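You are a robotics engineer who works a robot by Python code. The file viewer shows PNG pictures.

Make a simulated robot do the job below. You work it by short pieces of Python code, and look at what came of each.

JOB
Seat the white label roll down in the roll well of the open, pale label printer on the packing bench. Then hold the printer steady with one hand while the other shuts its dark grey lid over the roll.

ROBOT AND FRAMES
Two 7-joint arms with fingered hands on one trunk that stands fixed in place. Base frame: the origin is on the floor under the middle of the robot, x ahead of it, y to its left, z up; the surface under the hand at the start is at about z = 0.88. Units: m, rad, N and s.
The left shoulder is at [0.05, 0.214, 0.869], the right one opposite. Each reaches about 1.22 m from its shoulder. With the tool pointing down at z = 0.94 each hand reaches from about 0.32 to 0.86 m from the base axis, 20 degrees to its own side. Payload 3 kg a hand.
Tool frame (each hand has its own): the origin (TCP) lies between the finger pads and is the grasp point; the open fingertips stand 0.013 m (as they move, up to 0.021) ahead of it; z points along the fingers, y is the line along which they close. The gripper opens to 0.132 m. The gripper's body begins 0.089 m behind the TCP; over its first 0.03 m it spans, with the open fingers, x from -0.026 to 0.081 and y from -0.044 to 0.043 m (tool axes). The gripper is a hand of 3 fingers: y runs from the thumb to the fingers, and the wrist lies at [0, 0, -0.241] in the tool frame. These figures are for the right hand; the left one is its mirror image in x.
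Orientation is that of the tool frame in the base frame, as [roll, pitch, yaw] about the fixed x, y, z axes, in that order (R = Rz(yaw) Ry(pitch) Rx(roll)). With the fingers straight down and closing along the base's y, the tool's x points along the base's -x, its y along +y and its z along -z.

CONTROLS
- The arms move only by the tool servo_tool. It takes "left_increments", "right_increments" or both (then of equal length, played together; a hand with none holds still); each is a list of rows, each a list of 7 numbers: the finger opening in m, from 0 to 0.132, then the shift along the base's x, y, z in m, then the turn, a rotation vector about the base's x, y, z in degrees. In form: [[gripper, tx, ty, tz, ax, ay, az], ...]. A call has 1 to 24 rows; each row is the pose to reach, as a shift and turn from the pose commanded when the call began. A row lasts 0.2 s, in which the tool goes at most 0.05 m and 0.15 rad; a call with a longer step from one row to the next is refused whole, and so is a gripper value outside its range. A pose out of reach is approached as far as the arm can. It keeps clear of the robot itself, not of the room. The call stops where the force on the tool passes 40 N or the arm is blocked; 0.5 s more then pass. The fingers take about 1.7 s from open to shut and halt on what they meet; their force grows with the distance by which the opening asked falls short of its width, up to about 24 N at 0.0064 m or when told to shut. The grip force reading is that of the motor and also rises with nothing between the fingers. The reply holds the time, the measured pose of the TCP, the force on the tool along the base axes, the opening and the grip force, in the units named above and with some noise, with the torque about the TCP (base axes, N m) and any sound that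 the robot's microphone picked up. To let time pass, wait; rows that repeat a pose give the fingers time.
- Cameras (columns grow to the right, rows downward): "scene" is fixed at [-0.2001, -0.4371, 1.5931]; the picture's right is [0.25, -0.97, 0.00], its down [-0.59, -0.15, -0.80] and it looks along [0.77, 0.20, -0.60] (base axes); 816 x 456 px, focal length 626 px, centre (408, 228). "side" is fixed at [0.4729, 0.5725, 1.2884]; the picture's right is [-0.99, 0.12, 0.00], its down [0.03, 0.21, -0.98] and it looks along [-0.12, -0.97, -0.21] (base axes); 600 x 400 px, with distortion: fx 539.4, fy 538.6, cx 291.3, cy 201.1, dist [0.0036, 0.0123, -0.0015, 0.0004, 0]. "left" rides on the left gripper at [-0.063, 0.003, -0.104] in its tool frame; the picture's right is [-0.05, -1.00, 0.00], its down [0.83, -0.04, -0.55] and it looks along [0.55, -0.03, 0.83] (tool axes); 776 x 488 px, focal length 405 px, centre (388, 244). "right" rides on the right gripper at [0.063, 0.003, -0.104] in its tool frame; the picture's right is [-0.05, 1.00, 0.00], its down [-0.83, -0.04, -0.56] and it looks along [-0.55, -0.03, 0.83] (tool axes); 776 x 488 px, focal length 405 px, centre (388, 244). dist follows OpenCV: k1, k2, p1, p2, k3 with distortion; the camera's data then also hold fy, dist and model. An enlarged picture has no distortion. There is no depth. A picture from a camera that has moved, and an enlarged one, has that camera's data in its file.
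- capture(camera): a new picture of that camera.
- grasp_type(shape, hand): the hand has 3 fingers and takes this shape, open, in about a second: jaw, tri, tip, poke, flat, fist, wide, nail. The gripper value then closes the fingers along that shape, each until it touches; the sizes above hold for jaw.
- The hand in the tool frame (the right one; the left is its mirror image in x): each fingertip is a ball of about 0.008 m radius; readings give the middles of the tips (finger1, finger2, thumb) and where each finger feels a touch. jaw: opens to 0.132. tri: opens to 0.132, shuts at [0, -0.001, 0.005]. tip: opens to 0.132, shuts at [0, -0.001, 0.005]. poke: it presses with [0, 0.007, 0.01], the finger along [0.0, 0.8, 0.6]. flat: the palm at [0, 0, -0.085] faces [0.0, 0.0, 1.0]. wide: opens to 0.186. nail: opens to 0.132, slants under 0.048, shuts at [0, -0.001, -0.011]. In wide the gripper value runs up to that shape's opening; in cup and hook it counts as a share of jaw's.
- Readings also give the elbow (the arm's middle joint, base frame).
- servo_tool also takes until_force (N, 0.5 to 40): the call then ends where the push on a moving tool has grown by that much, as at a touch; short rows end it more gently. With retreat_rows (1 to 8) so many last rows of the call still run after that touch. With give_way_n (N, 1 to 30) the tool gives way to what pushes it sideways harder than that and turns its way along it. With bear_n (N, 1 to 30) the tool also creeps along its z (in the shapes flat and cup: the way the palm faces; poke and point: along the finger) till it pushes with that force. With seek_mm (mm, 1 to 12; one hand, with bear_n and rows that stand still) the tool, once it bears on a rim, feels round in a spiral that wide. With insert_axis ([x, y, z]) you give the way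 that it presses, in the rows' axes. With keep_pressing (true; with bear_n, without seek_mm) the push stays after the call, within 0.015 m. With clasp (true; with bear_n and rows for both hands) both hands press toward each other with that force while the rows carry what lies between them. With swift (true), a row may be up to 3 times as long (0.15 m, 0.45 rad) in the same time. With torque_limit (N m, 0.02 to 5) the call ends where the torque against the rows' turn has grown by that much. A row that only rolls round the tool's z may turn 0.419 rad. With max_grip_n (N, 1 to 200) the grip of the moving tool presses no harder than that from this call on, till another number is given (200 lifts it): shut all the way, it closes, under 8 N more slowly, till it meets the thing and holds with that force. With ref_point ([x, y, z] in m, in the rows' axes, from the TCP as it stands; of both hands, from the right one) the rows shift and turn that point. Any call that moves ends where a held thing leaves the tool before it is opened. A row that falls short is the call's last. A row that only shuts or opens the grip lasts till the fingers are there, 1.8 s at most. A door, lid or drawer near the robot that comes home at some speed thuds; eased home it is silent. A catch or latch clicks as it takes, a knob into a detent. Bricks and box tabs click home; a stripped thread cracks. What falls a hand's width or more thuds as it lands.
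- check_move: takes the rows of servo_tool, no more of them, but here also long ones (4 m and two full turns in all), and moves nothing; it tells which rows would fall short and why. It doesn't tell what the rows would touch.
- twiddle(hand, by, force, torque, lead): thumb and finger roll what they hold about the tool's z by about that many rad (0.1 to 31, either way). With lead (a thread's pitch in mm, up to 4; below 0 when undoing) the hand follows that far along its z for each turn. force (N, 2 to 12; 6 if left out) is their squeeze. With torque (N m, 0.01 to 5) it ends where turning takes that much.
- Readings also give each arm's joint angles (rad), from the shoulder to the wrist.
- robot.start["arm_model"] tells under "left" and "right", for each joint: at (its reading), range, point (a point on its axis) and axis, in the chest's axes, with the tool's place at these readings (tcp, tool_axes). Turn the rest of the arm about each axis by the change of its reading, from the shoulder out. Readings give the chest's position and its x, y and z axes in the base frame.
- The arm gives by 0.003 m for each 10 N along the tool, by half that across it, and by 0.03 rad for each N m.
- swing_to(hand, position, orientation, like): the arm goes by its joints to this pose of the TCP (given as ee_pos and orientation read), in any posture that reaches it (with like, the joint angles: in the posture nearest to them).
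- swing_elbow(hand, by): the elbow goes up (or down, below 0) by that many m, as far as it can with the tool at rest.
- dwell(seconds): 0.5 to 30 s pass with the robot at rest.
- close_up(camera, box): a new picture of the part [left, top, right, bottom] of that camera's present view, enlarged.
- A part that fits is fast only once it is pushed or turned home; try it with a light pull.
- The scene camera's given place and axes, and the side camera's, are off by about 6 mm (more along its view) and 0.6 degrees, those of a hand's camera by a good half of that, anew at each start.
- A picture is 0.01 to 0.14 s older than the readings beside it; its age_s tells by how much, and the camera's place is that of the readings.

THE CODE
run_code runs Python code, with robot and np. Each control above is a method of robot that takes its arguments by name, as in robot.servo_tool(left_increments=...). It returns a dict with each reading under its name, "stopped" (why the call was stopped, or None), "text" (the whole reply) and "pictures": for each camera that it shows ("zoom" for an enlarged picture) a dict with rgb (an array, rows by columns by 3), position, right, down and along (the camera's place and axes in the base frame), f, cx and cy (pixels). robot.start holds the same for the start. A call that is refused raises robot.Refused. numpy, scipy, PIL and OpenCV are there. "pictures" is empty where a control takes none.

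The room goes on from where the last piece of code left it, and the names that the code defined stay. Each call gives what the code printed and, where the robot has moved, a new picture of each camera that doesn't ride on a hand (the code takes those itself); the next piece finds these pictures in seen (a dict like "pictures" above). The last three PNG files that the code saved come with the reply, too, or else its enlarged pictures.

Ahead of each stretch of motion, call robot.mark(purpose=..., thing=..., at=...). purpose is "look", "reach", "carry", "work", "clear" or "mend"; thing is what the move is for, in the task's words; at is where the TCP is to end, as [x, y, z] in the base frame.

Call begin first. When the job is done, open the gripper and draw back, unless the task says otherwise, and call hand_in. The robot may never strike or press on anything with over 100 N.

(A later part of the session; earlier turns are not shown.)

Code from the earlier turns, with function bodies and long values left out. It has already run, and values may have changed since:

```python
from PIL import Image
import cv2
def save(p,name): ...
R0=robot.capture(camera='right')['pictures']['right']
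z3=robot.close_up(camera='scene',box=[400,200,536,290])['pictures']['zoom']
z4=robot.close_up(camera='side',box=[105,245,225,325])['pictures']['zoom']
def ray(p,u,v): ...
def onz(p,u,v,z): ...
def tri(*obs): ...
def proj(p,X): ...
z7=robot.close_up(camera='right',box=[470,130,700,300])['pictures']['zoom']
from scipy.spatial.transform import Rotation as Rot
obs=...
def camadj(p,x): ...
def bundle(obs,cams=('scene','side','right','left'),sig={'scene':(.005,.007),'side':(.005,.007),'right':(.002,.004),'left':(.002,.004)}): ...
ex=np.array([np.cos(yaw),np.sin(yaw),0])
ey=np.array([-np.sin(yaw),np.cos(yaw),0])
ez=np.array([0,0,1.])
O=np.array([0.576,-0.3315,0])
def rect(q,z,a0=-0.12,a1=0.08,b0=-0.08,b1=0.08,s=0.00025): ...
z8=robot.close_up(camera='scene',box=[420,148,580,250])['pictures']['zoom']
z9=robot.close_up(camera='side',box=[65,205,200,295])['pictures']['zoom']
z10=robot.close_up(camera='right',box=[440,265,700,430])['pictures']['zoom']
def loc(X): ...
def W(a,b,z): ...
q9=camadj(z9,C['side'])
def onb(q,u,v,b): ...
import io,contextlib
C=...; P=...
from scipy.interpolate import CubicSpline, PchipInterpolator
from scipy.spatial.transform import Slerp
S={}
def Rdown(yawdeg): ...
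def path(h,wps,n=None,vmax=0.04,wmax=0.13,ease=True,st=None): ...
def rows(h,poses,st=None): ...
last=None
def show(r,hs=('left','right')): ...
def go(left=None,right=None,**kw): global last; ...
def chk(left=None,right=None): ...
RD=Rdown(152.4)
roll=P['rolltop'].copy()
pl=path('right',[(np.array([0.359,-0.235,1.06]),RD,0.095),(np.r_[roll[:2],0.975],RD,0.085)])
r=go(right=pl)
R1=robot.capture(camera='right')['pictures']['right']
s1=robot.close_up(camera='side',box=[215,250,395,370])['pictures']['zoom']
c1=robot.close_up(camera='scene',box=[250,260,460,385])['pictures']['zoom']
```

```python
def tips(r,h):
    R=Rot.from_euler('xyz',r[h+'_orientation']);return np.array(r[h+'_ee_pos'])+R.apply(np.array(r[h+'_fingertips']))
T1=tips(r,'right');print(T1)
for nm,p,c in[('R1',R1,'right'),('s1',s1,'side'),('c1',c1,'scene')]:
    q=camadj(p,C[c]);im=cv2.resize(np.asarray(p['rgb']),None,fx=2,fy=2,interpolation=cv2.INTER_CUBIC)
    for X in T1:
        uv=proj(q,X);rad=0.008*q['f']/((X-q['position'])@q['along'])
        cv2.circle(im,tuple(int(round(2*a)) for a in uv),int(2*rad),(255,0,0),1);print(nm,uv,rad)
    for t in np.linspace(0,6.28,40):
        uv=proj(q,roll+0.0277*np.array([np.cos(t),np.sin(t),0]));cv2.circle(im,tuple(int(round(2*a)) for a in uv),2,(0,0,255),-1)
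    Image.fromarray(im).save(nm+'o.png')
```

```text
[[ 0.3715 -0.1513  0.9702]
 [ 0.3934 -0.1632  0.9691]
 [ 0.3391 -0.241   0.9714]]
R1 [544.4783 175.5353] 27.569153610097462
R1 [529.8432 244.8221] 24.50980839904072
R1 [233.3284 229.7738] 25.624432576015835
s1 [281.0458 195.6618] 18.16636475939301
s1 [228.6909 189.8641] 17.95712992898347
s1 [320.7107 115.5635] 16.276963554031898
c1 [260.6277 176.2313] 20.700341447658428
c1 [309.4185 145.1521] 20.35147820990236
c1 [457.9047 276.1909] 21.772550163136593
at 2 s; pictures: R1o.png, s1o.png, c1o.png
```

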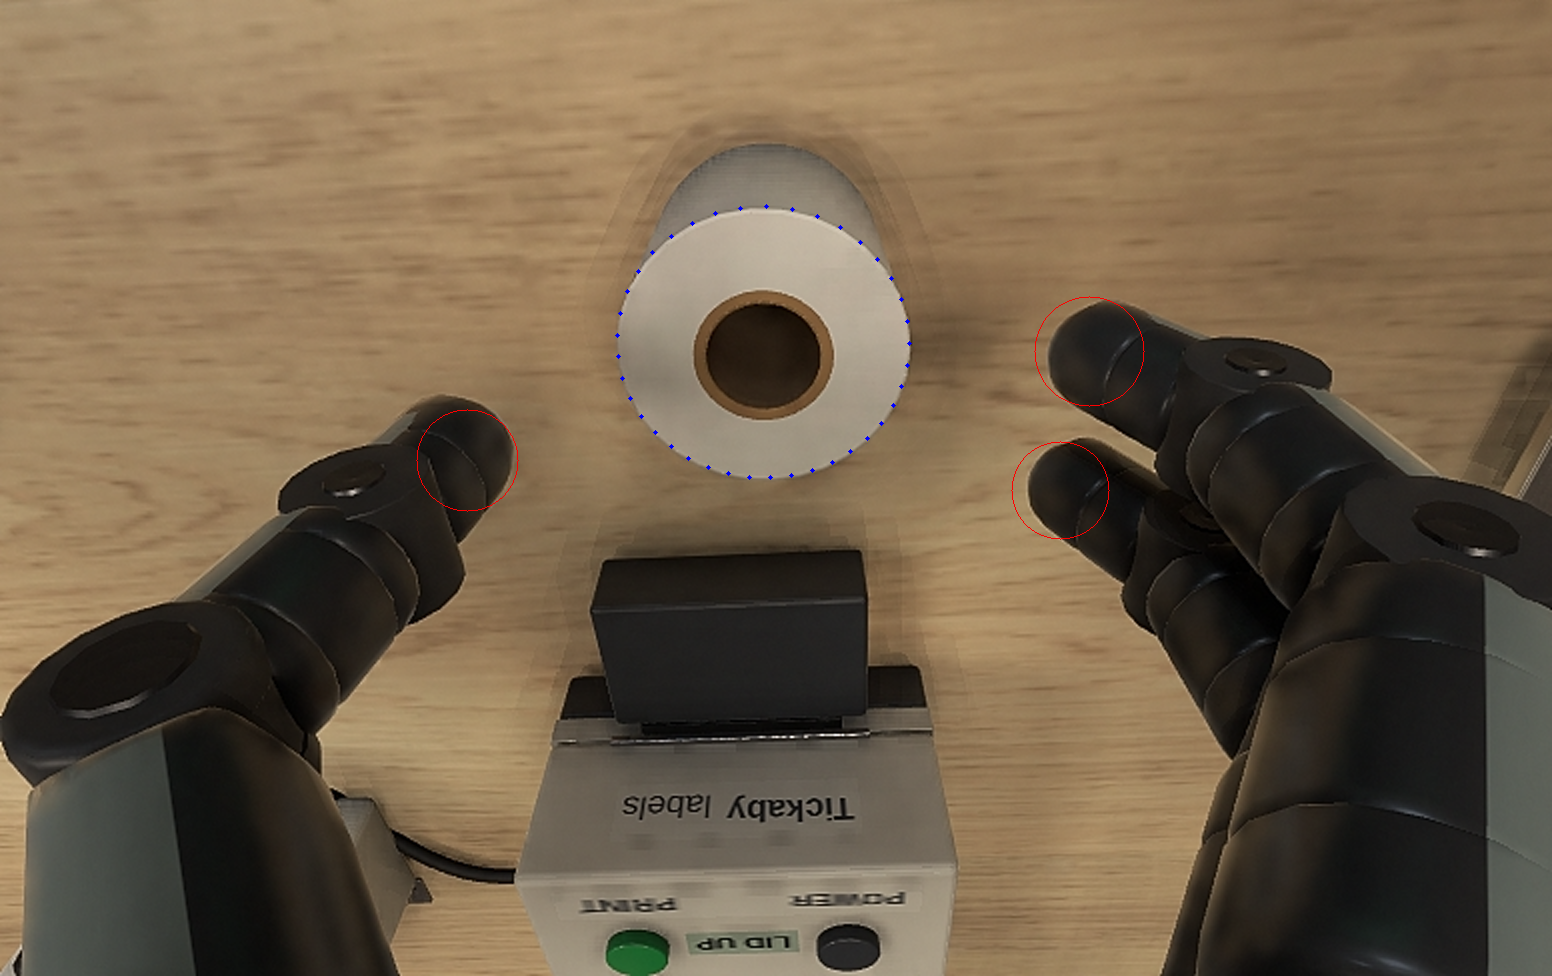

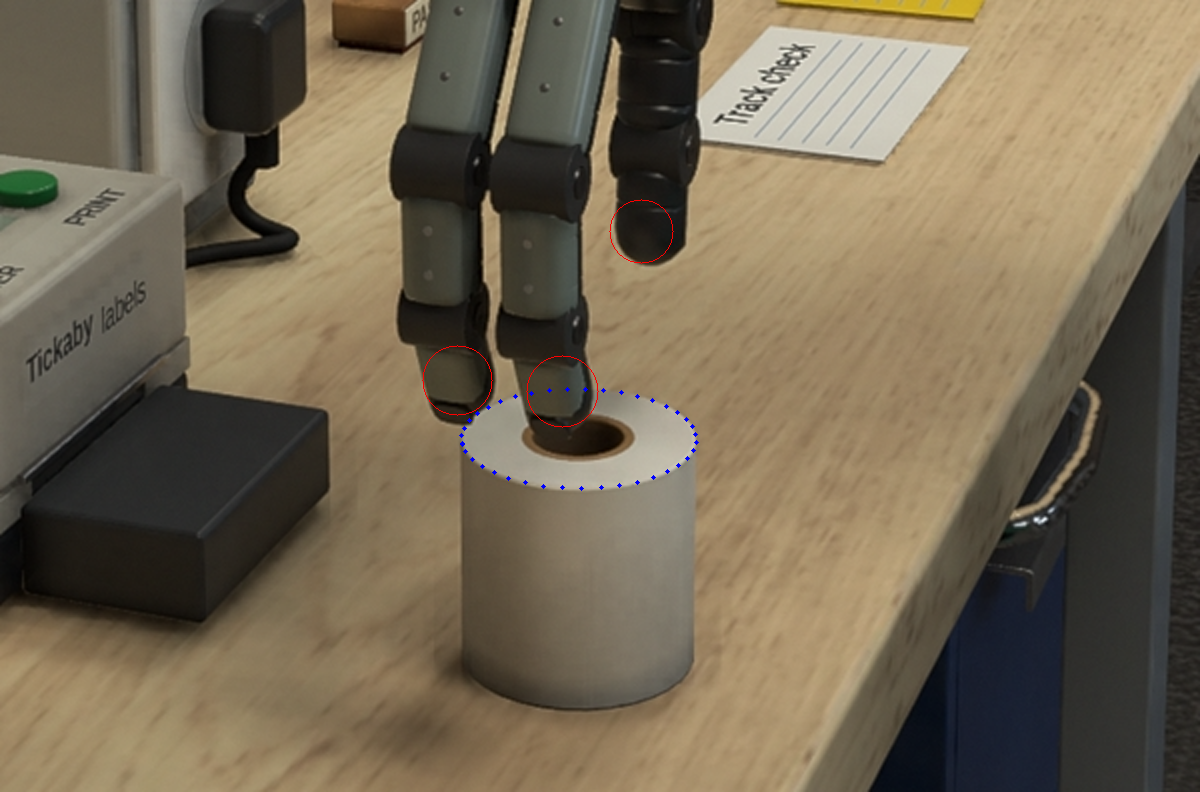

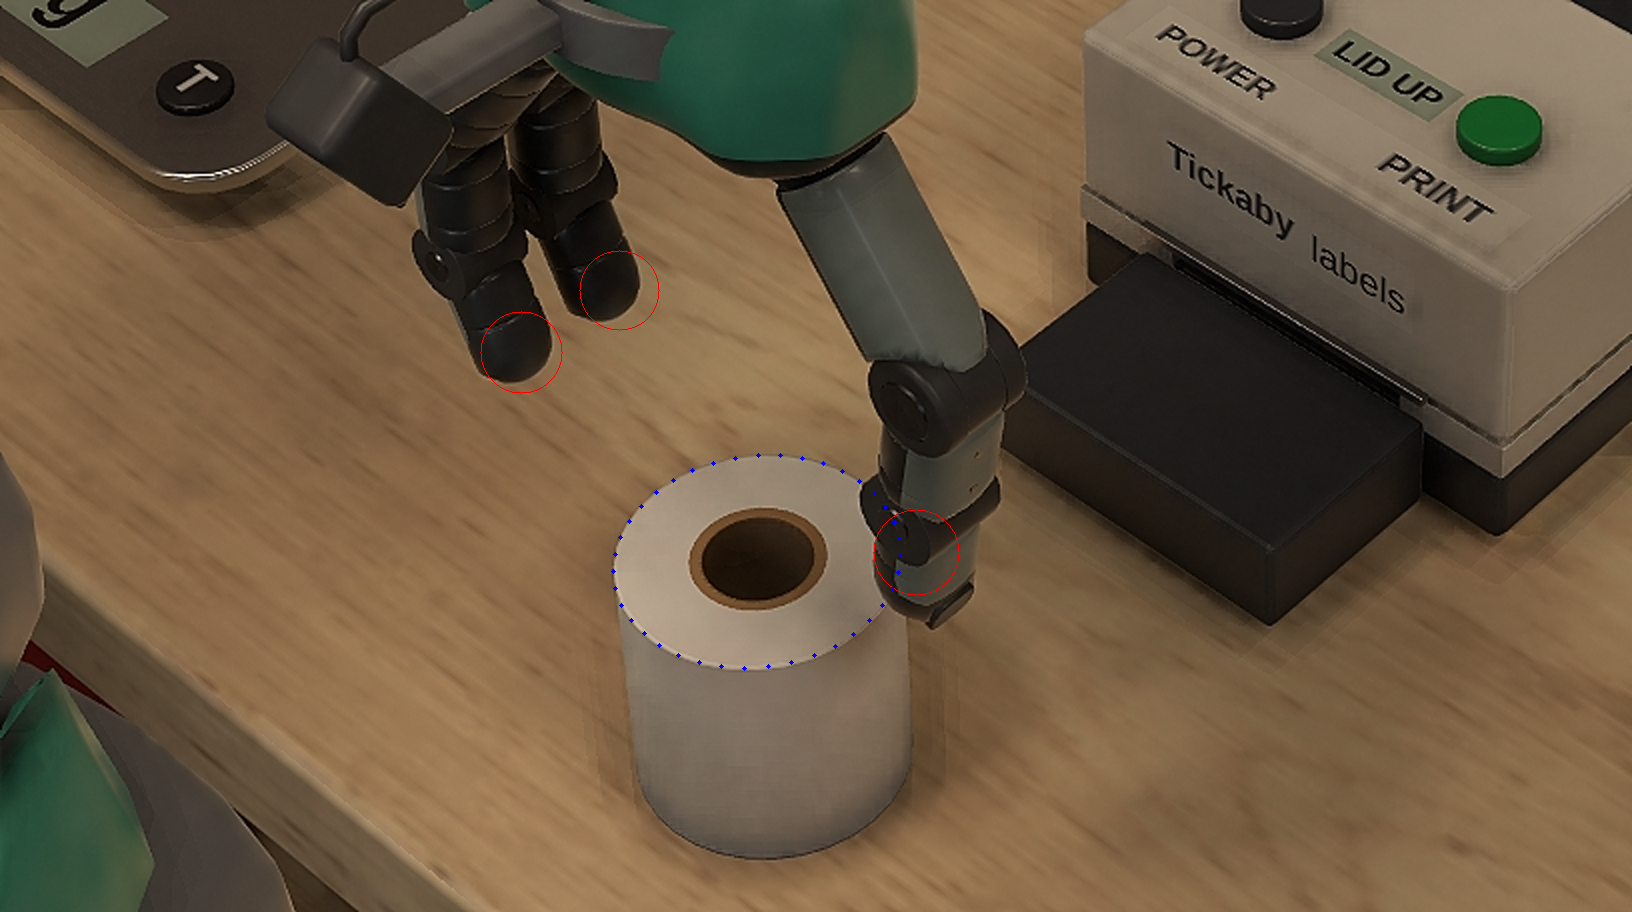

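```python
tgt=np.array([roll[0]-0.0003,roll[1]-0.001,0.9345])
pl=path('right',[(tgt,RD,0.078)],vmax=0.014)
r=go(right=pl);show(r,['right'])
r=go(right=[(tgt,RD,0.0)],max_grip_n=10);show(r,['right']);print(r['text'])
R2=robot.capture(camera='right')['pictures']['right']; save(R2,'R2.png')
s2=robot.close_up(camera='side',box=[245,285,365,365])['pictures']['zoom']; save(s2,'s2.png')
c2=robot.close_up(camera='scene',box=[280,305,416,385])['pictures']['zoom']; save(c2,'c2.png')
```

```text
t 3.8 stopped None
right [ 0.3605 -0.1989  0.9331] loc [-0.2524  0.0177  0.9331] rpy [-3.141, -0.004, 2.659] F [-0.3, 0.1, -0.2] T [0.0, 0.06, 0.02] w 0.0772 gf 0.0
t 5.5 stopped None
right [ 0.3604 -0.199   0.9334] loc [-0.2525  0.0175  0.9334] rpy [-3.141, -0.003, 2.659] F [0.1, 0.1, 0.6] T [-0.02, 0.01, 0.02] w 0.0508 gf 9.9
time_s: 5.5
left_ee_pos: [0.4359, -0.0141, 1.1612]
left_orientation: [3.141, 0.0, 2.62]
left_contact_force: [-0.6, 0.0, 0.3]
left_mean force: [-0.07, 0.02, 0.09]
left_ft_torque: [-0.02, 0.01, 0.01]
left_gripper_width: 0.1319
left_grasp_force: 0.0
left_shape: jaw
left_fingertips: [[-0.0117, 0.0734, 0.0044], [0.0124, 0.075, 0.0057], [-0.0003, -0.0743, 0.0033]]
left_joint angles: [-0.508, 0.047, -0.016, 0.328, 0.033, 0.562, 1.566]
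left_elbow: [0.2172, 0.1092, 1.483]
right_ee_pos: [0.3604, -0.199, 0.9334]
right_orientation: [-3.141, -0.003, 2.659]
right_contact_force: [0.1, 0.1, 0.6]
right_mean force: [0.02, 0.05, -0.12]
right_ft_torque: [-0.02, 0.01, 0.02]
right_gripper_width: 0.0508
right_grasp_force: 9.9
right_shape: jaw
right_fingertips: [[0.0122, 0.0301, 0.0054], [-0.0121, 0.0313, 0.0047], [0.0, -0.0372, 0.0034]]
right_touch: [[0.0104, 0.0242, 0.0041], [-0.0087, 0.0237, 0.0051], [-0.0002, -0.0299, 0.0046]]
right_joint angles: [-0.033, -0.03, -0.138, 0.613, 0.38, 0.274, -1.344]
right_elbow: [0.2032, -0.1586, 1.4091]
right joints allow a turn about the tool's z of: [4.887, -2.793]
chest position: [0.0006, -0.0007, 0.9548]
chest axes: [[1.0, 0.0, 0.0], [0.0, 1.0, 0.0], [0.0, 0.0, 1.0]]
at 6 s; pictures: scene, side, R2.png, s2.png, c2.png
```

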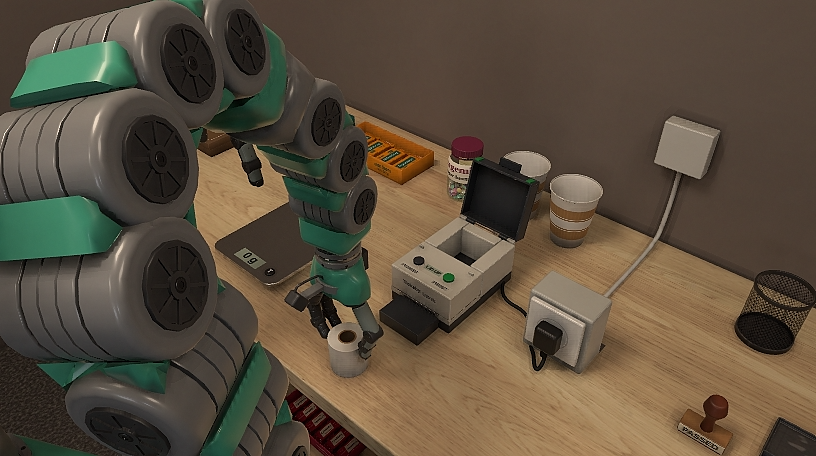

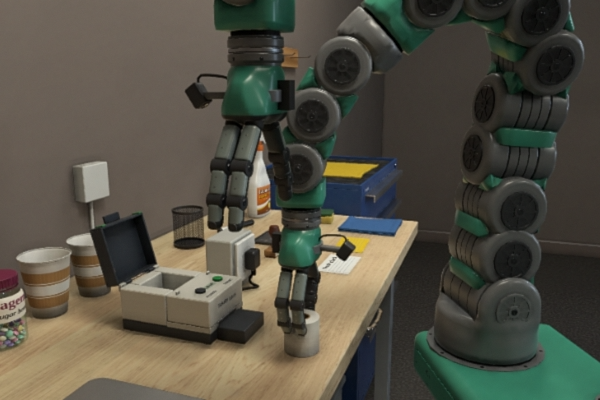

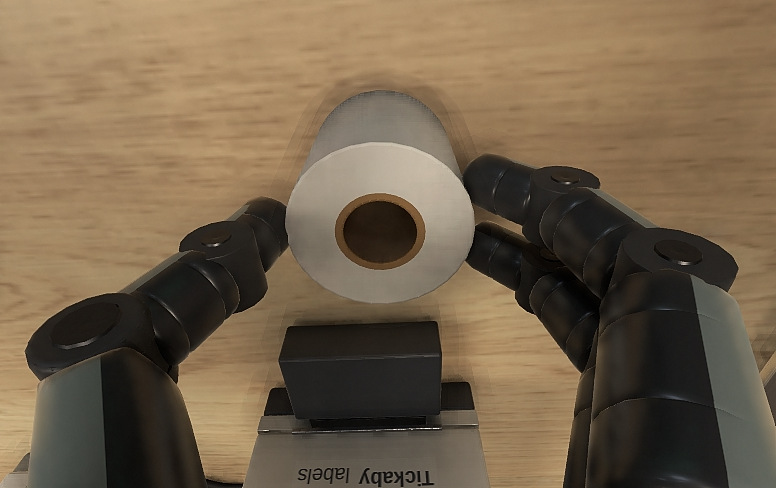

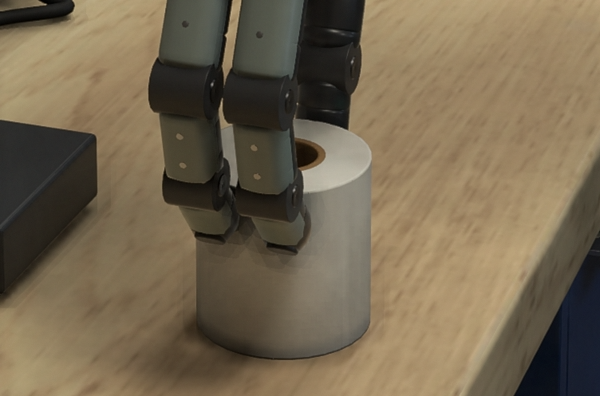

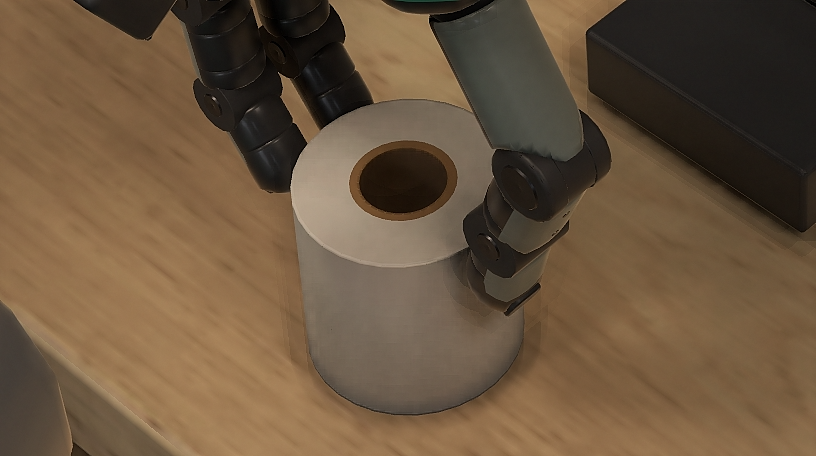

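```python
off=roll-np.array(last['right_ee_pos']);print(off)
wc=W(0.0,0.0,0)
hov=np.r_[wc[:2]-off[:2],1.025]
robot.mark(purpose='carry',thing='white label roll into the roll well',at=[float(hov[0]),float(hov[1]),0.973])
pl=path('right',[(W(-0.25,0.017,0.975),RD,0.0),(W(-0.19,0.013,1.035),RD,0.0),(W(-0.08,0.006,1.042),RD,0.0),(hov,RD,0.0)],vmax=0.033)
print(len(pl),[loc(p[0]) for p in pl])
r=go(right=pl);show(r,['right']);print(r['right_fingertips'],r.get('right_touch'))
R3=robot.capture(camera='right')['pictures']['right']; save(R3,'R3.png')
s3=robot.close_up(camera='side',box=[90,210,240,310])['pictures']['zoom']; save(s3,'s3.png')
c3=robot.close_up(camera='scene',box=[385,180,555,290])['pictures']['zoom']; save(c3,'c3.png')
```

```text
[ 0.0003 -0.0016  0.0032]
13 [array([-0.2514,  0.0156,  0.9423]), array([-0.2509,  0.0165,  0.9616]), array([-0.2466,  0.0172,  0.9872]), array([-0.2271,  0.0159,  1.0135]), array([-0.2001,  0.0137,  1.032 ]), array([-0.1742,  0.012 ,  1.037 ]), array([-0.145 ,  0.0101,  1.0397]), array([-0.1138,  0.0081,  1.0413]), array([-0.0831,  0.0062,  1.042 ]), array([-0.0539,  0.0044,  1.0396]), array([-0.0261,  0.0028,  1.033 ]), array([-0.008 ,  0.0017,  1.0273]), array([-0.001 ,  0.0013,  1.025 ])]
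t 8.6 stopped None
right [ 0.5764 -0.3268  1.0246] loc [-0.0018  0.0044  1.0246] rpy [-3.141, -0.004, 2.659] F [0.3, -0.1, -1.1] T [-0.02, 0.01, 0.01] w 0.0496 gf 10.0
[[0.0122, 0.0301, 0.0054], [-0.0118, 0.0303, 0.0053], [-0.0001, -0.0363, 0.0046]] [[0.0104, 0.0246, 0.0046], [-0.0085, 0.0239, 0.0055], [-0.0001, -0.0298, 0.0043]]
at 9 s; pictures: scene, side, R3.png, s3.png, c3.png
```

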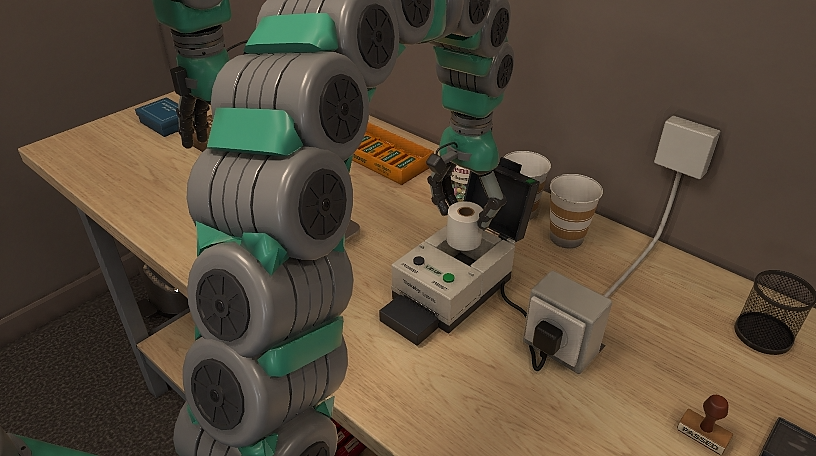

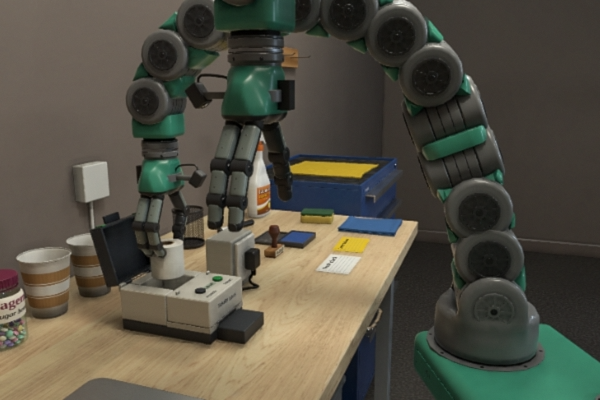

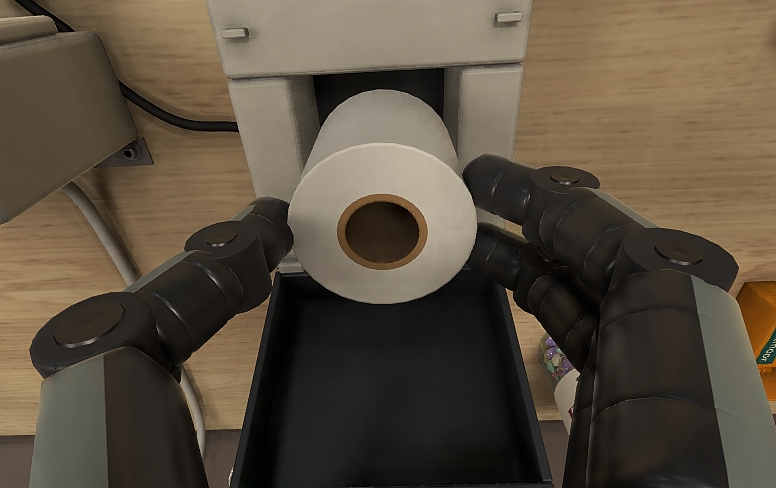

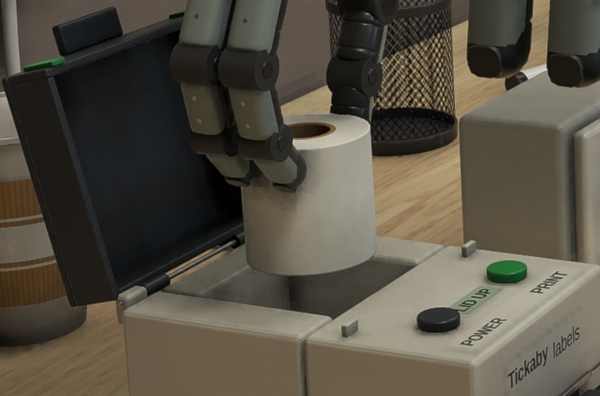

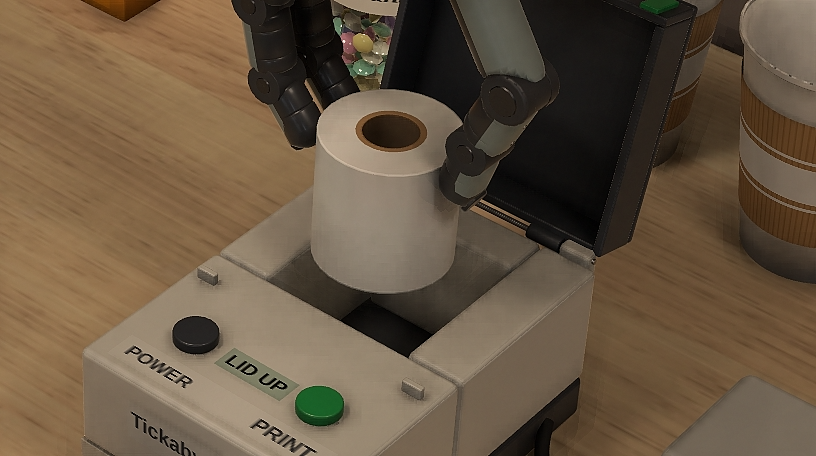

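```python
obs['rolltop'].append(('right',R1,382,177))
obs['green'].append(('right',R1,318,477));obs['black'].append(('right',R1,424,474))
obs['nubR'].append(('right',R3,234,35));obs['nubL'].append(('right',R3,508,18))
obs['held']=[('scene',c3,391,132),('right',R3,382,231),('side',s3,308,130)]
C,P=bundle(obs)
for n in P: print(n,loc(P[n]))
for n,p,c in[('r1',z3,'scene'),('r3',R3,'right')]:
    Image.fromarray(rect(camadj(p,C[c]),P['green'][2]-0.005)).save(n+'.png')
```

```text
green [ 0.4915 -0.3209  0.9614] [array([0.8, 1.3]), array([ 0.7, -0.2]), array([0.7, 0.4]), array([0.5, 0.3])]
black [ 0.5191 -0.2676  0.9613] [array([0.1, 1.2]), array([-0.1,  0. ]), array([0.3, 0.5])]
nubR [ 0.5088 -0.3522  0.962 ] [array([ 0.7, -0.4]), array([0.1, 0.3]), array([ 0.3, -0.3]), array([-0. , -0.1])]
nubL [ 0.5548 -0.2634  0.9616] [array([-0.3, -0. ]), array([0.5, 0.1]), array([0. , 0.2])]
floorBL [ 0.6257 -0.3171  0.9021] [array([-1.1, -0.1]), array([-0.9,  0.6])]
rolltop [ 0.361  -0.2013  0.9353] [array([ 0.3, -0.5]), array([-0.1,  0.1]), array([ 0.2, -0.1]), array([ 0. , -0.4])]
bodyBR [ 0.6011 -0.4083  0.9535] [array([-0.4,  0.2]), array([-0.3,  0.5])]
pinR [ 0.6011 -0.4078  0.9597] [array([-0.2,  0.1]), array([-0.1,  0.2])]
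trayFL [ 0.4486 -0.2221  0.9077] [array([-0.5,  0.1]), array([0.6, 0.1]), array([0. , 0.4])]
lidRimR [ 0.6268 -0.422   1.0565] [array([ 0.6, -0.6]), array([0.9, 1.1]), array([0.5, 0.1])]
lidRimL [ 0.6798 -0.3226  1.0542] [array([-0.1,  0.4]), array([-0.2, -0.4])]
tabR [ 0.6656 -0.3994  1.0663] [array([ 1.6, -0.3]), array([-0.6, -1.5]), array([ 0.7, -3. ])]
tabL [ 0.683  -0.3646  1.0658] [array([ 0.1, -0.6]), array([0.3, 0.6])]
lidHeelR [ 0.6263 -0.4202  0.9527] [array([ 0.5, -0.3]), array([ 0.3, -0.6])]
pinL [ 0.6545 -0.308   0.9575] [array([-0.2,  0.7]), array([-0.4, -0.6])]
disp1 [ 0.5202 -0.2814  0.955 ] [array([-1. , -0.3]), array([-0.8,  0.3])]
held [ 0.5756 -0.328   1.0253] [array([-1.3, -0.6]), array([-0.6, -0.2]), array([-2.2,  0.2])]
{'scene': array([-0.0099, -0.0011,  0.0026,  0.0014,  0.0036,  0.0027]), 'side': array([ 0.0003,  0.002 ,  0.0021, -0.0017, -0.0018,  0.0003]), 'right': array([ 0.0003,  0.0008, -0.001 , -0.0031, -0.0009,  0.0053]), 'left': array([ 0.0004, -0.0009,  0.0002, -0.0013, -0.0004,  0.0007])}
green [-0.0798 -0.0297  0.9614]
black [-0.08    0.0303  0.9613]
nubR [-0.0499 -0.0495  0.962 ]
nubL [-0.0504  0.0505  0.9616]
floorBL [0.0373 0.0358 0.9021]
rolltop [-0.2509  0.0158  0.9353]
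bodyBR [ 0.0579 -0.0564  0.9535]
pinR [ 0.0576 -0.056   0.9597]
trayFL [-0.1636  0.038   0.9077]
lidRimR [ 0.0869 -0.0567  1.0565]
lidRimL [0.0879 0.056  1.0542]
tabR [ 0.1108 -0.0187  1.0663]
tabL [0.1102 0.0202 1.0658]
lidHeelR [ 0.0857 -0.0553  0.9527]
pinL [0.0586 0.0572 0.9575]
disp1 [-0.0727  0.0186  0.955 ]
held [-0.0019  0.0029  1.0253]
at 9 s; pictures: r1.png, r3.png
```

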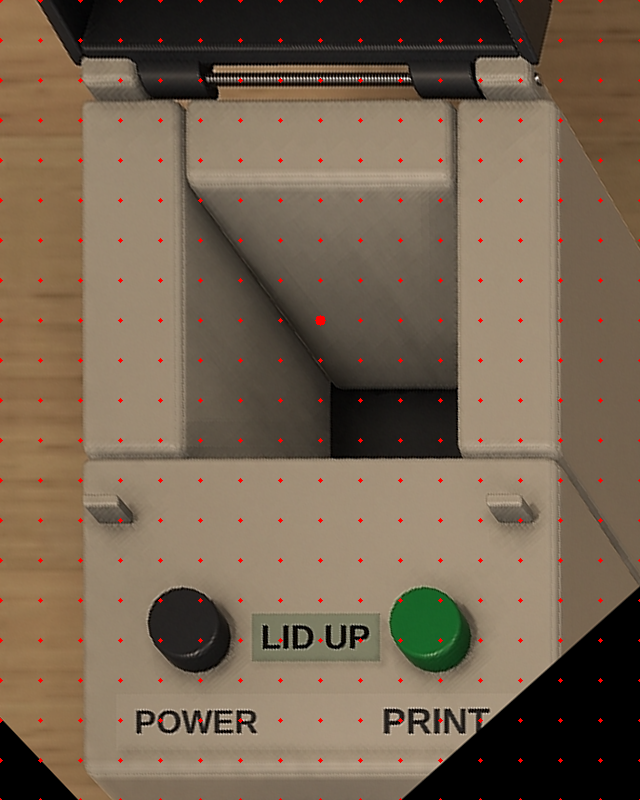

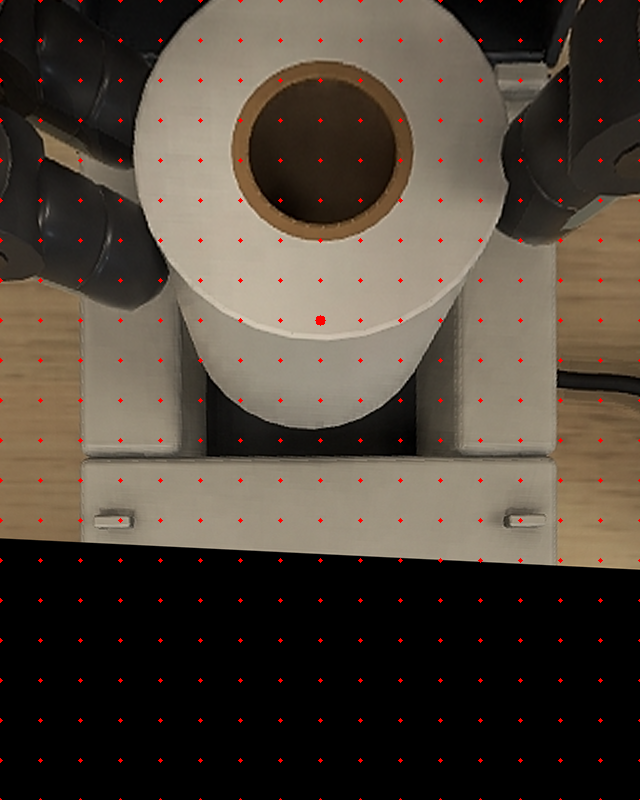

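```python
p0=S['right']['p'].copy();corr=0.0019*ex-0.0026*ey
pl=[(np.r_[(p0+corr*k)[:2],z],RD,0.0) for k,z in[(0.7,1.02),(1,1.013),(1,1.005),(1,0.997),(1,0.989),(1,0.982),(1,0.977),(1,0.9735),(1,0.9715)]]
r=go(right=pl,until_force=3);show(r,['right']);print(r['right_fingertips'],r.get('right_touch'))
s4=robot.close_up(camera='side',box=[110,240,230,320])['pictures']['zoom']; save(s4,'s4.png')
c4=robot.close_up(camera='scene',box=[400,200,536,290])['pictures']['zoom']; save(c4,'c4.png')
```

```text
t 11.2 stopped None
right [ 0.5773 -0.3321  0.9725] loc [0.0014 0.0001 0.9725] rpy [3.14, -0.003, 2.659] F [0.4, 0.6, -1.4] T [0.02, 0.03, 0.01] w 0.0496 gf 10.4
[[0.0122, 0.0301, 0.0054], [-0.0118, 0.0303, 0.0053], [-0.0001, -0.0363, 0.0046]] [[0.01, 0.0246, 0.0049], [-0.0085, 0.0246, 0.0055], [-0.0006, -0.0291, 0.0037]]
at 11 s; pictures: scene, side, s4.png, c4.png
```

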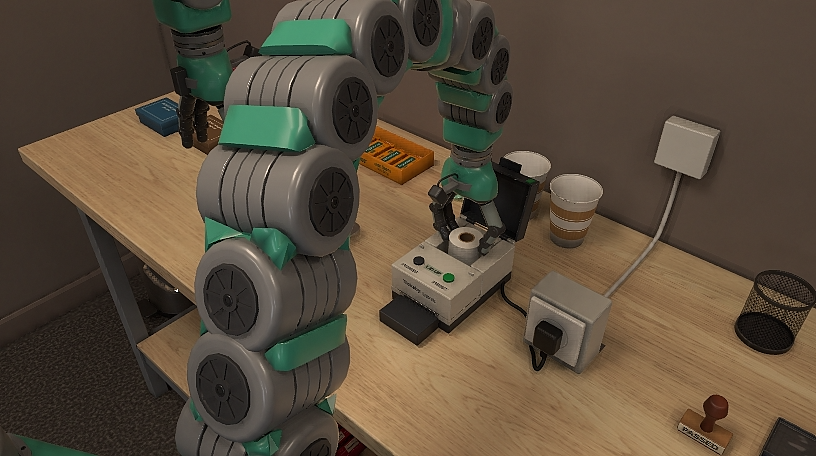

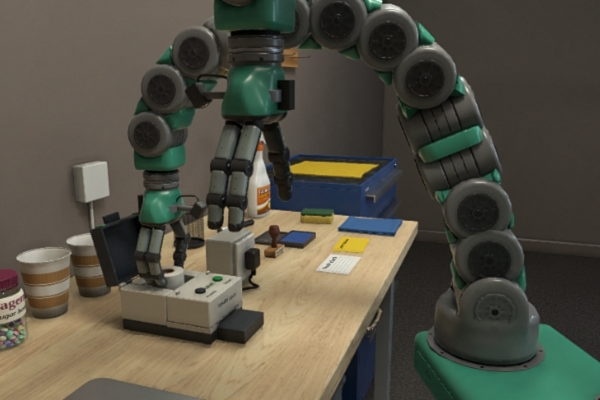

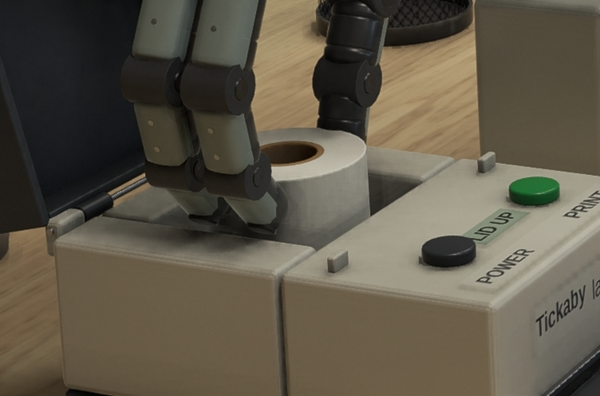

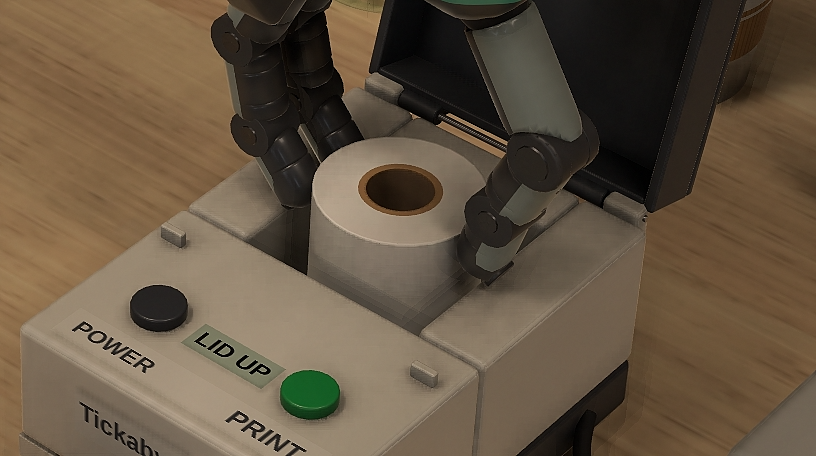

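```python
robot.mark(purpose='clear',thing='white label roll',at=[float(v) for v in S['right']['p']])
r=go(right=[(S['right']['p'],RD,0.064)]);show(r,['right']);print(r['text'])
s5=robot.close_up(camera='side',box=[110,240,230,320])['pictures']['zoom']; save(s5,'s5.png')
c5=robot.close_up(camera='scene',box=[400,200,536,290])['pictures']['zoom']; save(c5,'c5.png')
R5=robot.capture(camera='right')['pictures']['right']; save(R5,'R5.png')
```

```text
t 12.3 stopped None
right [ 0.5765 -0.3323  0.9718] loc [ 0.0008 -0.0005  0.9718] rpy [-3.141, -0.003, 2.659] F [0.5, 0.3, -0.7] T [0.0, 0.0, 0.01] w 0.0633 gf 0.1
time_s: 12.3
left_ee_pos: [0.436, -0.0141, 1.1612]
left_orientation: [3.141, 0.0, 2.62]
left_contact_force: [-0.1, -0.8, 1.0]
left_mean force: [0.06, 0.04, 0.15]
left_ft_torque: [0.0, -0.03, 0.0]
left_gripper_width: 0.1319
left_grasp_force: 0.1
left_shape: jaw
left_fingertips: [[-0.0117, 0.0734, 0.0044], [0.0124, 0.075, 0.0057], [-0.0003, -0.0743, 0.0033]]
left_joint angles: [-0.508, 0.047, -0.016, 0.328, 0.033, 0.562, 1.566]
left_elbow: [0.2172, 0.1092, 1.483]
right_ee_pos: [0.5765, -0.3323, 0.9718]
right_orientation: [-3.141, -0.003, 2.659]
right_contact_force: [0.5, 0.3, -0.7]
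right_mean force: [-0.15, 0.19, -0.57]
right_ft_torque: [0.0, 0.0, 0.01]
right_gripper_width: 0.0633
right_grasp_force: 0.1
right_shape: jaw
right_fingertips: [[0.0122, 0.039, 0.0057], [-0.0126, 0.0382, 0.0051], [-0.0002, -0.0416, 0.0043]]
right_joint angles: [0.333, 0.14, -0.106, 0.38, 0.211, 0.401, -1.408]
right_elbow: [0.3715, -0.2627, 1.3851]
right joints allow a turn about the tool's z of: [4.712, -1.92]
chest position: [0.0006, -0.0007, 0.9548]
chest axes: [[1.0, 0.0, 0.0], [0.0, 1.0, 0.0], [0.0, 0.0, 1.0]]
at 12 s; pictures: scene, side, s5.png, c5.png, R5.png
```

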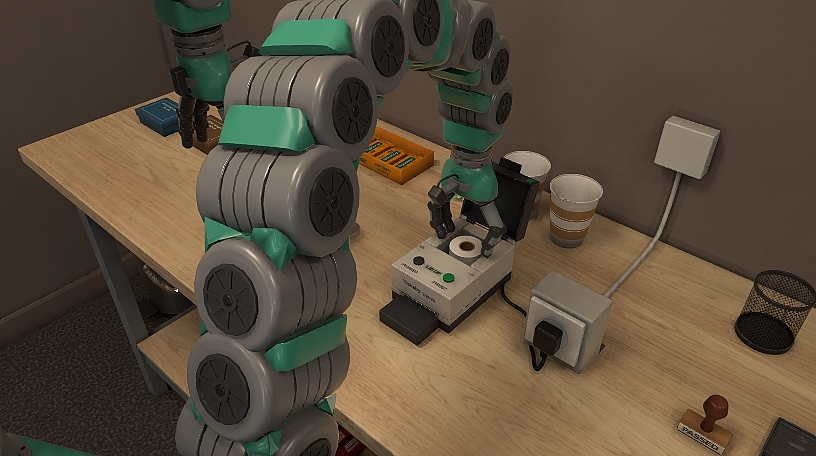

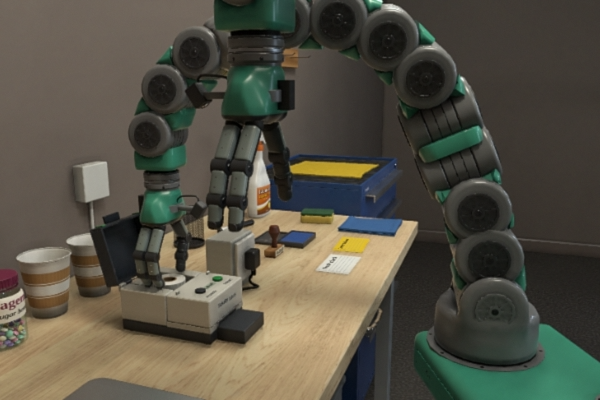

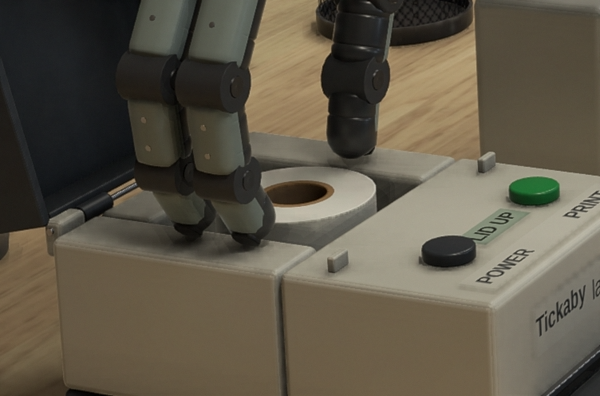

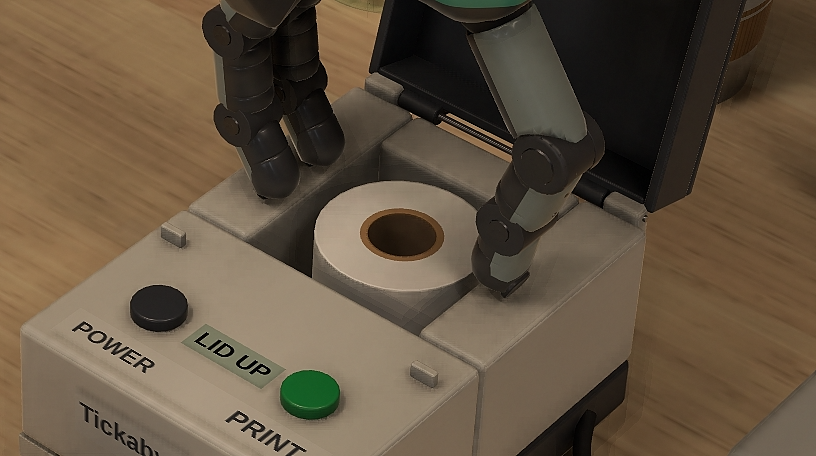

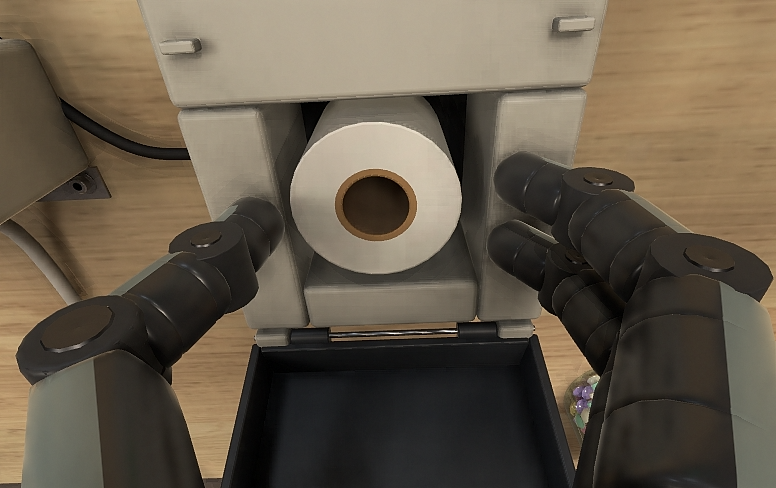

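```python
q5=camadj(c5,C['scene']);print('roll top',loc(tri((camadj(c5,C['scene']),402,234),(camadj(R5,C['right']),376,204),(camadj(s5,C['side']),296,194))[0]))
def intool(p,r,h,u,v,x):
    R=Rot.from_euler('xyz',r[h+'_orientation']);o,d=ray(p,u,v);o=R.inv().apply(o-np.array(r[h+'_ee_pos']));d=R.inv().apply(d)
    return o+d*(x-o[0])/d[0]
for uv,x in[((112,243),0.011),((76,333),0.011),((685,183),0.023),((732,261),0.023)]:
    print('open .132',intool(R0,robot.start,'right',*uv,x))
for uv,x in[((206,241),0.011),((76,335),0.011),((599,180),0.023),((708,259),0.023)]:
    print('open .063',intool(R5,last,'right',*uv,x))
sc=camadj(robot.start['pictures']['scene'],C['scene']);qR0=camadj(R0,C['right'])
print('box corners',loc(tri((sc,553,272),(qR0,417,270))[0]),loc(tri((sc,531,289),(qR0,414,218))[0]))
print('wall foot',loc(onz(qR0,300,391,0.88)),loc(onz(qR0,100,402,0.88)),loc(onz(sc,700,260,0.88)))
print('cup1',loc(tri((sc,576,188),(qR0,492,402))[0]))
print('cup2',loc(tri((sc,526,164),(qR0,580,402))[0]))
def Rl(theta,cam_top=True):
    t=np.radians(theta);z=np.sin(t)*ex-np.cos(t)*ez;x=(np.cos(t)*ex+np.sin(t)*ez)*(-1 if cam_top else 1)
    return Rot.from_matrix(np.c_[x,np.cross(z,x),z])
for th,top in[(60,True),(50,True),(45,False)]:
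    R=Rl(th,top);zt=R.as_matrix()[:,2];G=W(-0.099,0,0.937)
    pl=path('left',[(G-0.075*zt+0.02*ez,R,0.132),(G,R,0.132)],wmax=0.14,ease=False)
    if len(pl)>24: pl=pl[1::2]+[pl[-1]]
    pr=path('right',[(W(0,0,1.05),RD,0.1),(W(0.06,0,1.10),RD,0.132)],n=len(pl))
    print(th,top,len(pl),len(pr));chk(left=pl,right=pr)
```

```text
roll top [ 0.0008 -0.0024  0.9577]
open .132 [ 0.011  -0.0675 -0.0201]
open .132 [ 0.011  -0.0564 -0.0513]
open .132 [ 0.023   0.0661 -0.0257]
open .132 [ 0.023   0.0568 -0.0532]
open .063 [ 0.011  -0.0424 -0.0236]
open .063 [ 0.011  -0.055  -0.0535]
open .063 [ 0.023   0.0478 -0.0252]
open .063 [ 0.023   0.0519 -0.0545]
box corners [ 0.014  -0.1513  0.9813] [-0.0499 -0.152   0.9911]
wall foot [ 0.3267 -0.3529  0.88  ] [ 0.3272 -0.6955  0.88  ] [ 0.3225 -0.2764  0.88  ]
cup1 [ 0.2186 -0.0695  0.992 ]
cup2 [0.2215 0.0355 0.9962]
60 True 10 10
left hand would fall short: row 7, 8, 9, 10 (row 7: the arm would meet the robot's body; short by 0.029 m and 0.122 rad; another posture of the arm reaches the last pose)
left fingertips at the last pose, as now bent (base frame): [[0.532, -0.225, 0.945], [0.521, -0.219, 0.924], [0.457, -0.354, 0.935]]
right fingertips at the last pose, as now bent (base frame): [[0.637, -0.319, 1.096], [0.659, -0.33, 1.096], [0.611, -0.395, 1.097]]
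50 True 10 10
left hand would fall short: row 8, 9, 10 (row 8: the arm would meet the robot's body; short by 0.01 m and 0.017 rad; another posture of the arm reaches the last pose)
left fingertips at the last pose, as now bent (base frame): [[0.533, -0.225, 0.943], [0.519, -0.218, 0.924], [0.456, -0.354, 0.934]]
right fingertips at the last pose, as now bent (base frame): [[0.637, -0.319, 1.096], [0.659, -0.33, 1.096], [0.611, -0.395, 1.097]]
45 False 13 13
left hand would fall short: row 5, 6, 7, 8, 9, 10, 11, 12, 13 (row 5: the arm would meet the other arm; short by 0.012 m and 0.14 rad; another posture of the arm reaches the last pose)
left fingertips at the last pose, as now bent (base frame): [[0.45, -0.349, 0.925], [0.465, -0.357, 0.942], [0.526, -0.221, 0.934]]
right fingertips at the last pose, as now bent (base frame): [[0.637, -0.319, 1.096], [0.659, -0.33, 1.096], [0.611, -0.395, 1.097]]
at 12 s; pictures: scene, side
```

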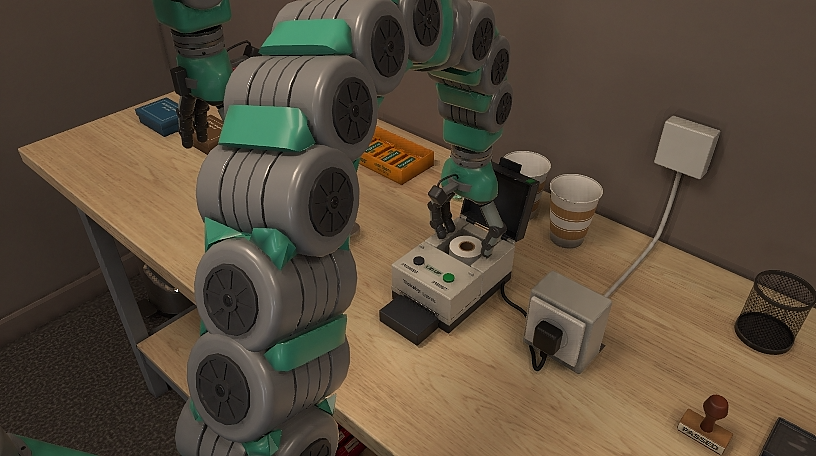

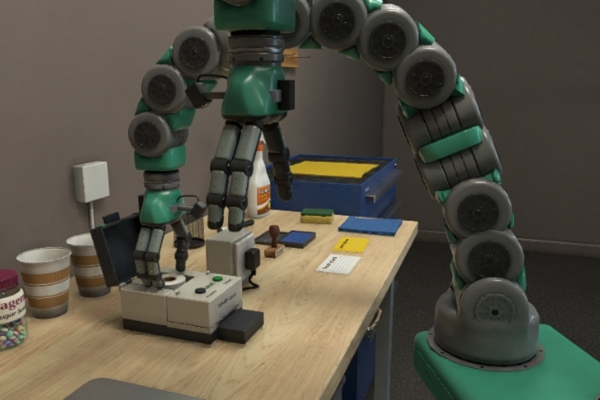

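```python
HA,HZ=0.058,0.9585
def lidpt(ang,r,t):
    a=np.radians(ang);return W(HA-r*np.cos(a)+t*np.sin(a),0,HZ+r*np.sin(a)+t*np.cos(a))
def Rr(tilt):  # right hand; tilt>0: fingers point toward the wall
    return Rl(tilt,True)
def test(th,top,G,rt=0,RDend=None):
    R=Rl(th,top);zt=R.as_matrix()[:,2]
    pl=path('left',[(G-0.07*zt+0.02*ez,R,0.132),(G,R,0.132)],wmax=0.14,ease=False)
    if len(pl)>14: pl=pl[1::2]+[pl[-1]]
    pr=path('right',[(W(0,0,1.05),RD,0.1),(W(0.1,0,1.10),Rr(rt),0.132)],n=len(pl))
    while len(pr)<len(pl):pr.append(pr[-1])
    while len(pl)<len(pr):pl.append(pl[-1])
    n=len(pl)
    for ang in(106,80,55,30,15,0):
        pr.append((lidpt(ang,0.085,0.025)+0.013*ez,Rr(rt),0.1));pl.append(pl[-1])
    r=robot.check_move(left_increments=rows('left',pl),right_increments=rows('right',pr))
    print(th,top,rt,n,[l for l in r['text'].split('\n') if 'fingertips' not in l])
for th in(30,35,40,45):
    for top in(True,False):
        for rt in (0,-20):
            test(th,top,W(-0.104,0,0.944),rt)
```

```text
30 True 0 11 ['every row is in reach']
30 True -20 11 ['left hand would fall short: row 9 (row 9: the arm would meet the other arm; short by 0.019 m and 0.017 rad; another posture of the arm reaches the last pose)', 'right hand would fall short: row 9, 10, 11, 12, 13, 14 (row 9: joint 6 at its end (1 is at the shoulder); short by 0.026 m and 0.07 rad; another posture of the arm reaches the last pose)']
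30 False 0 13 ['left hand would fall short: row 5, 6, 7, 8, 9, 10 (row 5: the arm would meet the other arm; short by 0.016 m and 0.175 rad; another posture of the arm reaches the last pose)']
30 False -20 13 ['left hand would fall short: row 5, 6, 7, 8 (row 5: the arm would meet the other arm; short by 0.016 m and 0.175 rad; another posture of the arm reaches the last pose)', 'right hand would fall short: row 10, 11, 12, 13, 14, 15, 16 (row 10: joint 6 at its end (1 is at the shoulder); short by 0.011 m and 0.035 rad; another posture of the arm reaches the last pose)']
35 True 0 11 ['every row is in reach']
35 True -20 11 ['right hand would fall short: row 9, 10, 11, 12, 13, 14 (row 9: joint 6 at its end (1 is at the shoulder); short by 0.026 m and 0.07 rad; another posture of the arm reaches the last pose)']
35 False 0 13 ['left hand would fall short: row 5, 6, 7, 8, 9, 10 (row 5: the arm would meet the other arm; short by 0.011 m and 0.122 rad; another posture of the arm reaches the last pose)']
35 False -20 13 ['left hand would fall short: row 5, 6, 7, 8 (row 5: the arm would meet the other arm; short by 0.011 m and 0.122 rad; another posture of the arm reaches the last pose)', 'right hand would fall short: row 9, 10, 11, 12, 13, 14, 15, 16 (row 9: the arm would meet the other arm; short by 0.017 m and 0.052 rad; another posture of the arm reaches the last pose)']
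40 True 0 11 ['every row is in reach']
40 True -20 11 ['left hand would fall short: row 11, 12, 13, 14, 15 (row 11: joint 3, 7 at its end (1 is at the shoulder); short by 0.039 m and 0.0 rad; another posture of the arm reaches the last pose)', 'right hand would fall short: row 9, 10, 11, 12, 13, 14 (row 9: joint 6 at its end (1 is at the shoulder); short by 0.026 m and 0.07 rad; another posture of the arm reaches the last pose)']
40 False 0 13 ['left hand would fall short: row 5, 6, 7, 8, 9, 10, 11, 12, 13, 14 (row 5: the arm would meet the other arm; short by 0.005 m and 0.052 rad; another posture of the arm reaches the last pose)']
40 False -20 13 ['left hand would fall short: row 5, 6, 7, 8, 9, 10, 11, 12, 13, 14, 15, 16 (row 5: the arm would meet the other arm; short by 0.005 m and 0.052 rad; another posture of the arm reaches the last pose)', 'right hand would fall short: row 10, 11, 12, 13, 14, 15, 16 (row 10: joint 6 at its end (1 is at the shoulder); short by 0.011 m and 0.035 rad; another posture of the arm reaches the last pose)']
45 True 0 10 ['every row is in reach']
45 True -20 10 ['left hand would fall short: row 9 (row 9: the arm would meet the other arm; short by 0.036 m and 0.0 rad; another posture of the arm reaches the last pose)', 'right hand would fall short: row 8, 9, 10, 11, 12, 13 (row 8: joint 6 at its end (1 is at the shoulder); short by 0.021 m and 0.052 rad; another posture of the arm reaches the last pose)']
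45 False 0 13 ['left hand would fall short: row 5, 6, 7, 8, 9, 10, 11, 12, 13, 14 (row 5: the arm would meet the other arm; short by 0.012 m and 0.14 rad; another posture of the arm reaches the last pose)']
45 False -20 13 ['left hand would fall short: row 5, 6, 7, 8, 9, 10, 11, 12, 13, 14, 15, 16 (row 5: the arm would meet the other arm; short by 0.012 m and 0.14 rad; another posture of the arm reaches the last pose)', 'right hand would fall short: row 10, 11, 12, 13, 14, 15, 16 (row 10: joint 6 at its end (1 is at the shoulder); short by 0.011 m and 0.035 rad; another posture of the arm reaches the last pose)']
at 12 s; pictures: scene, side
```

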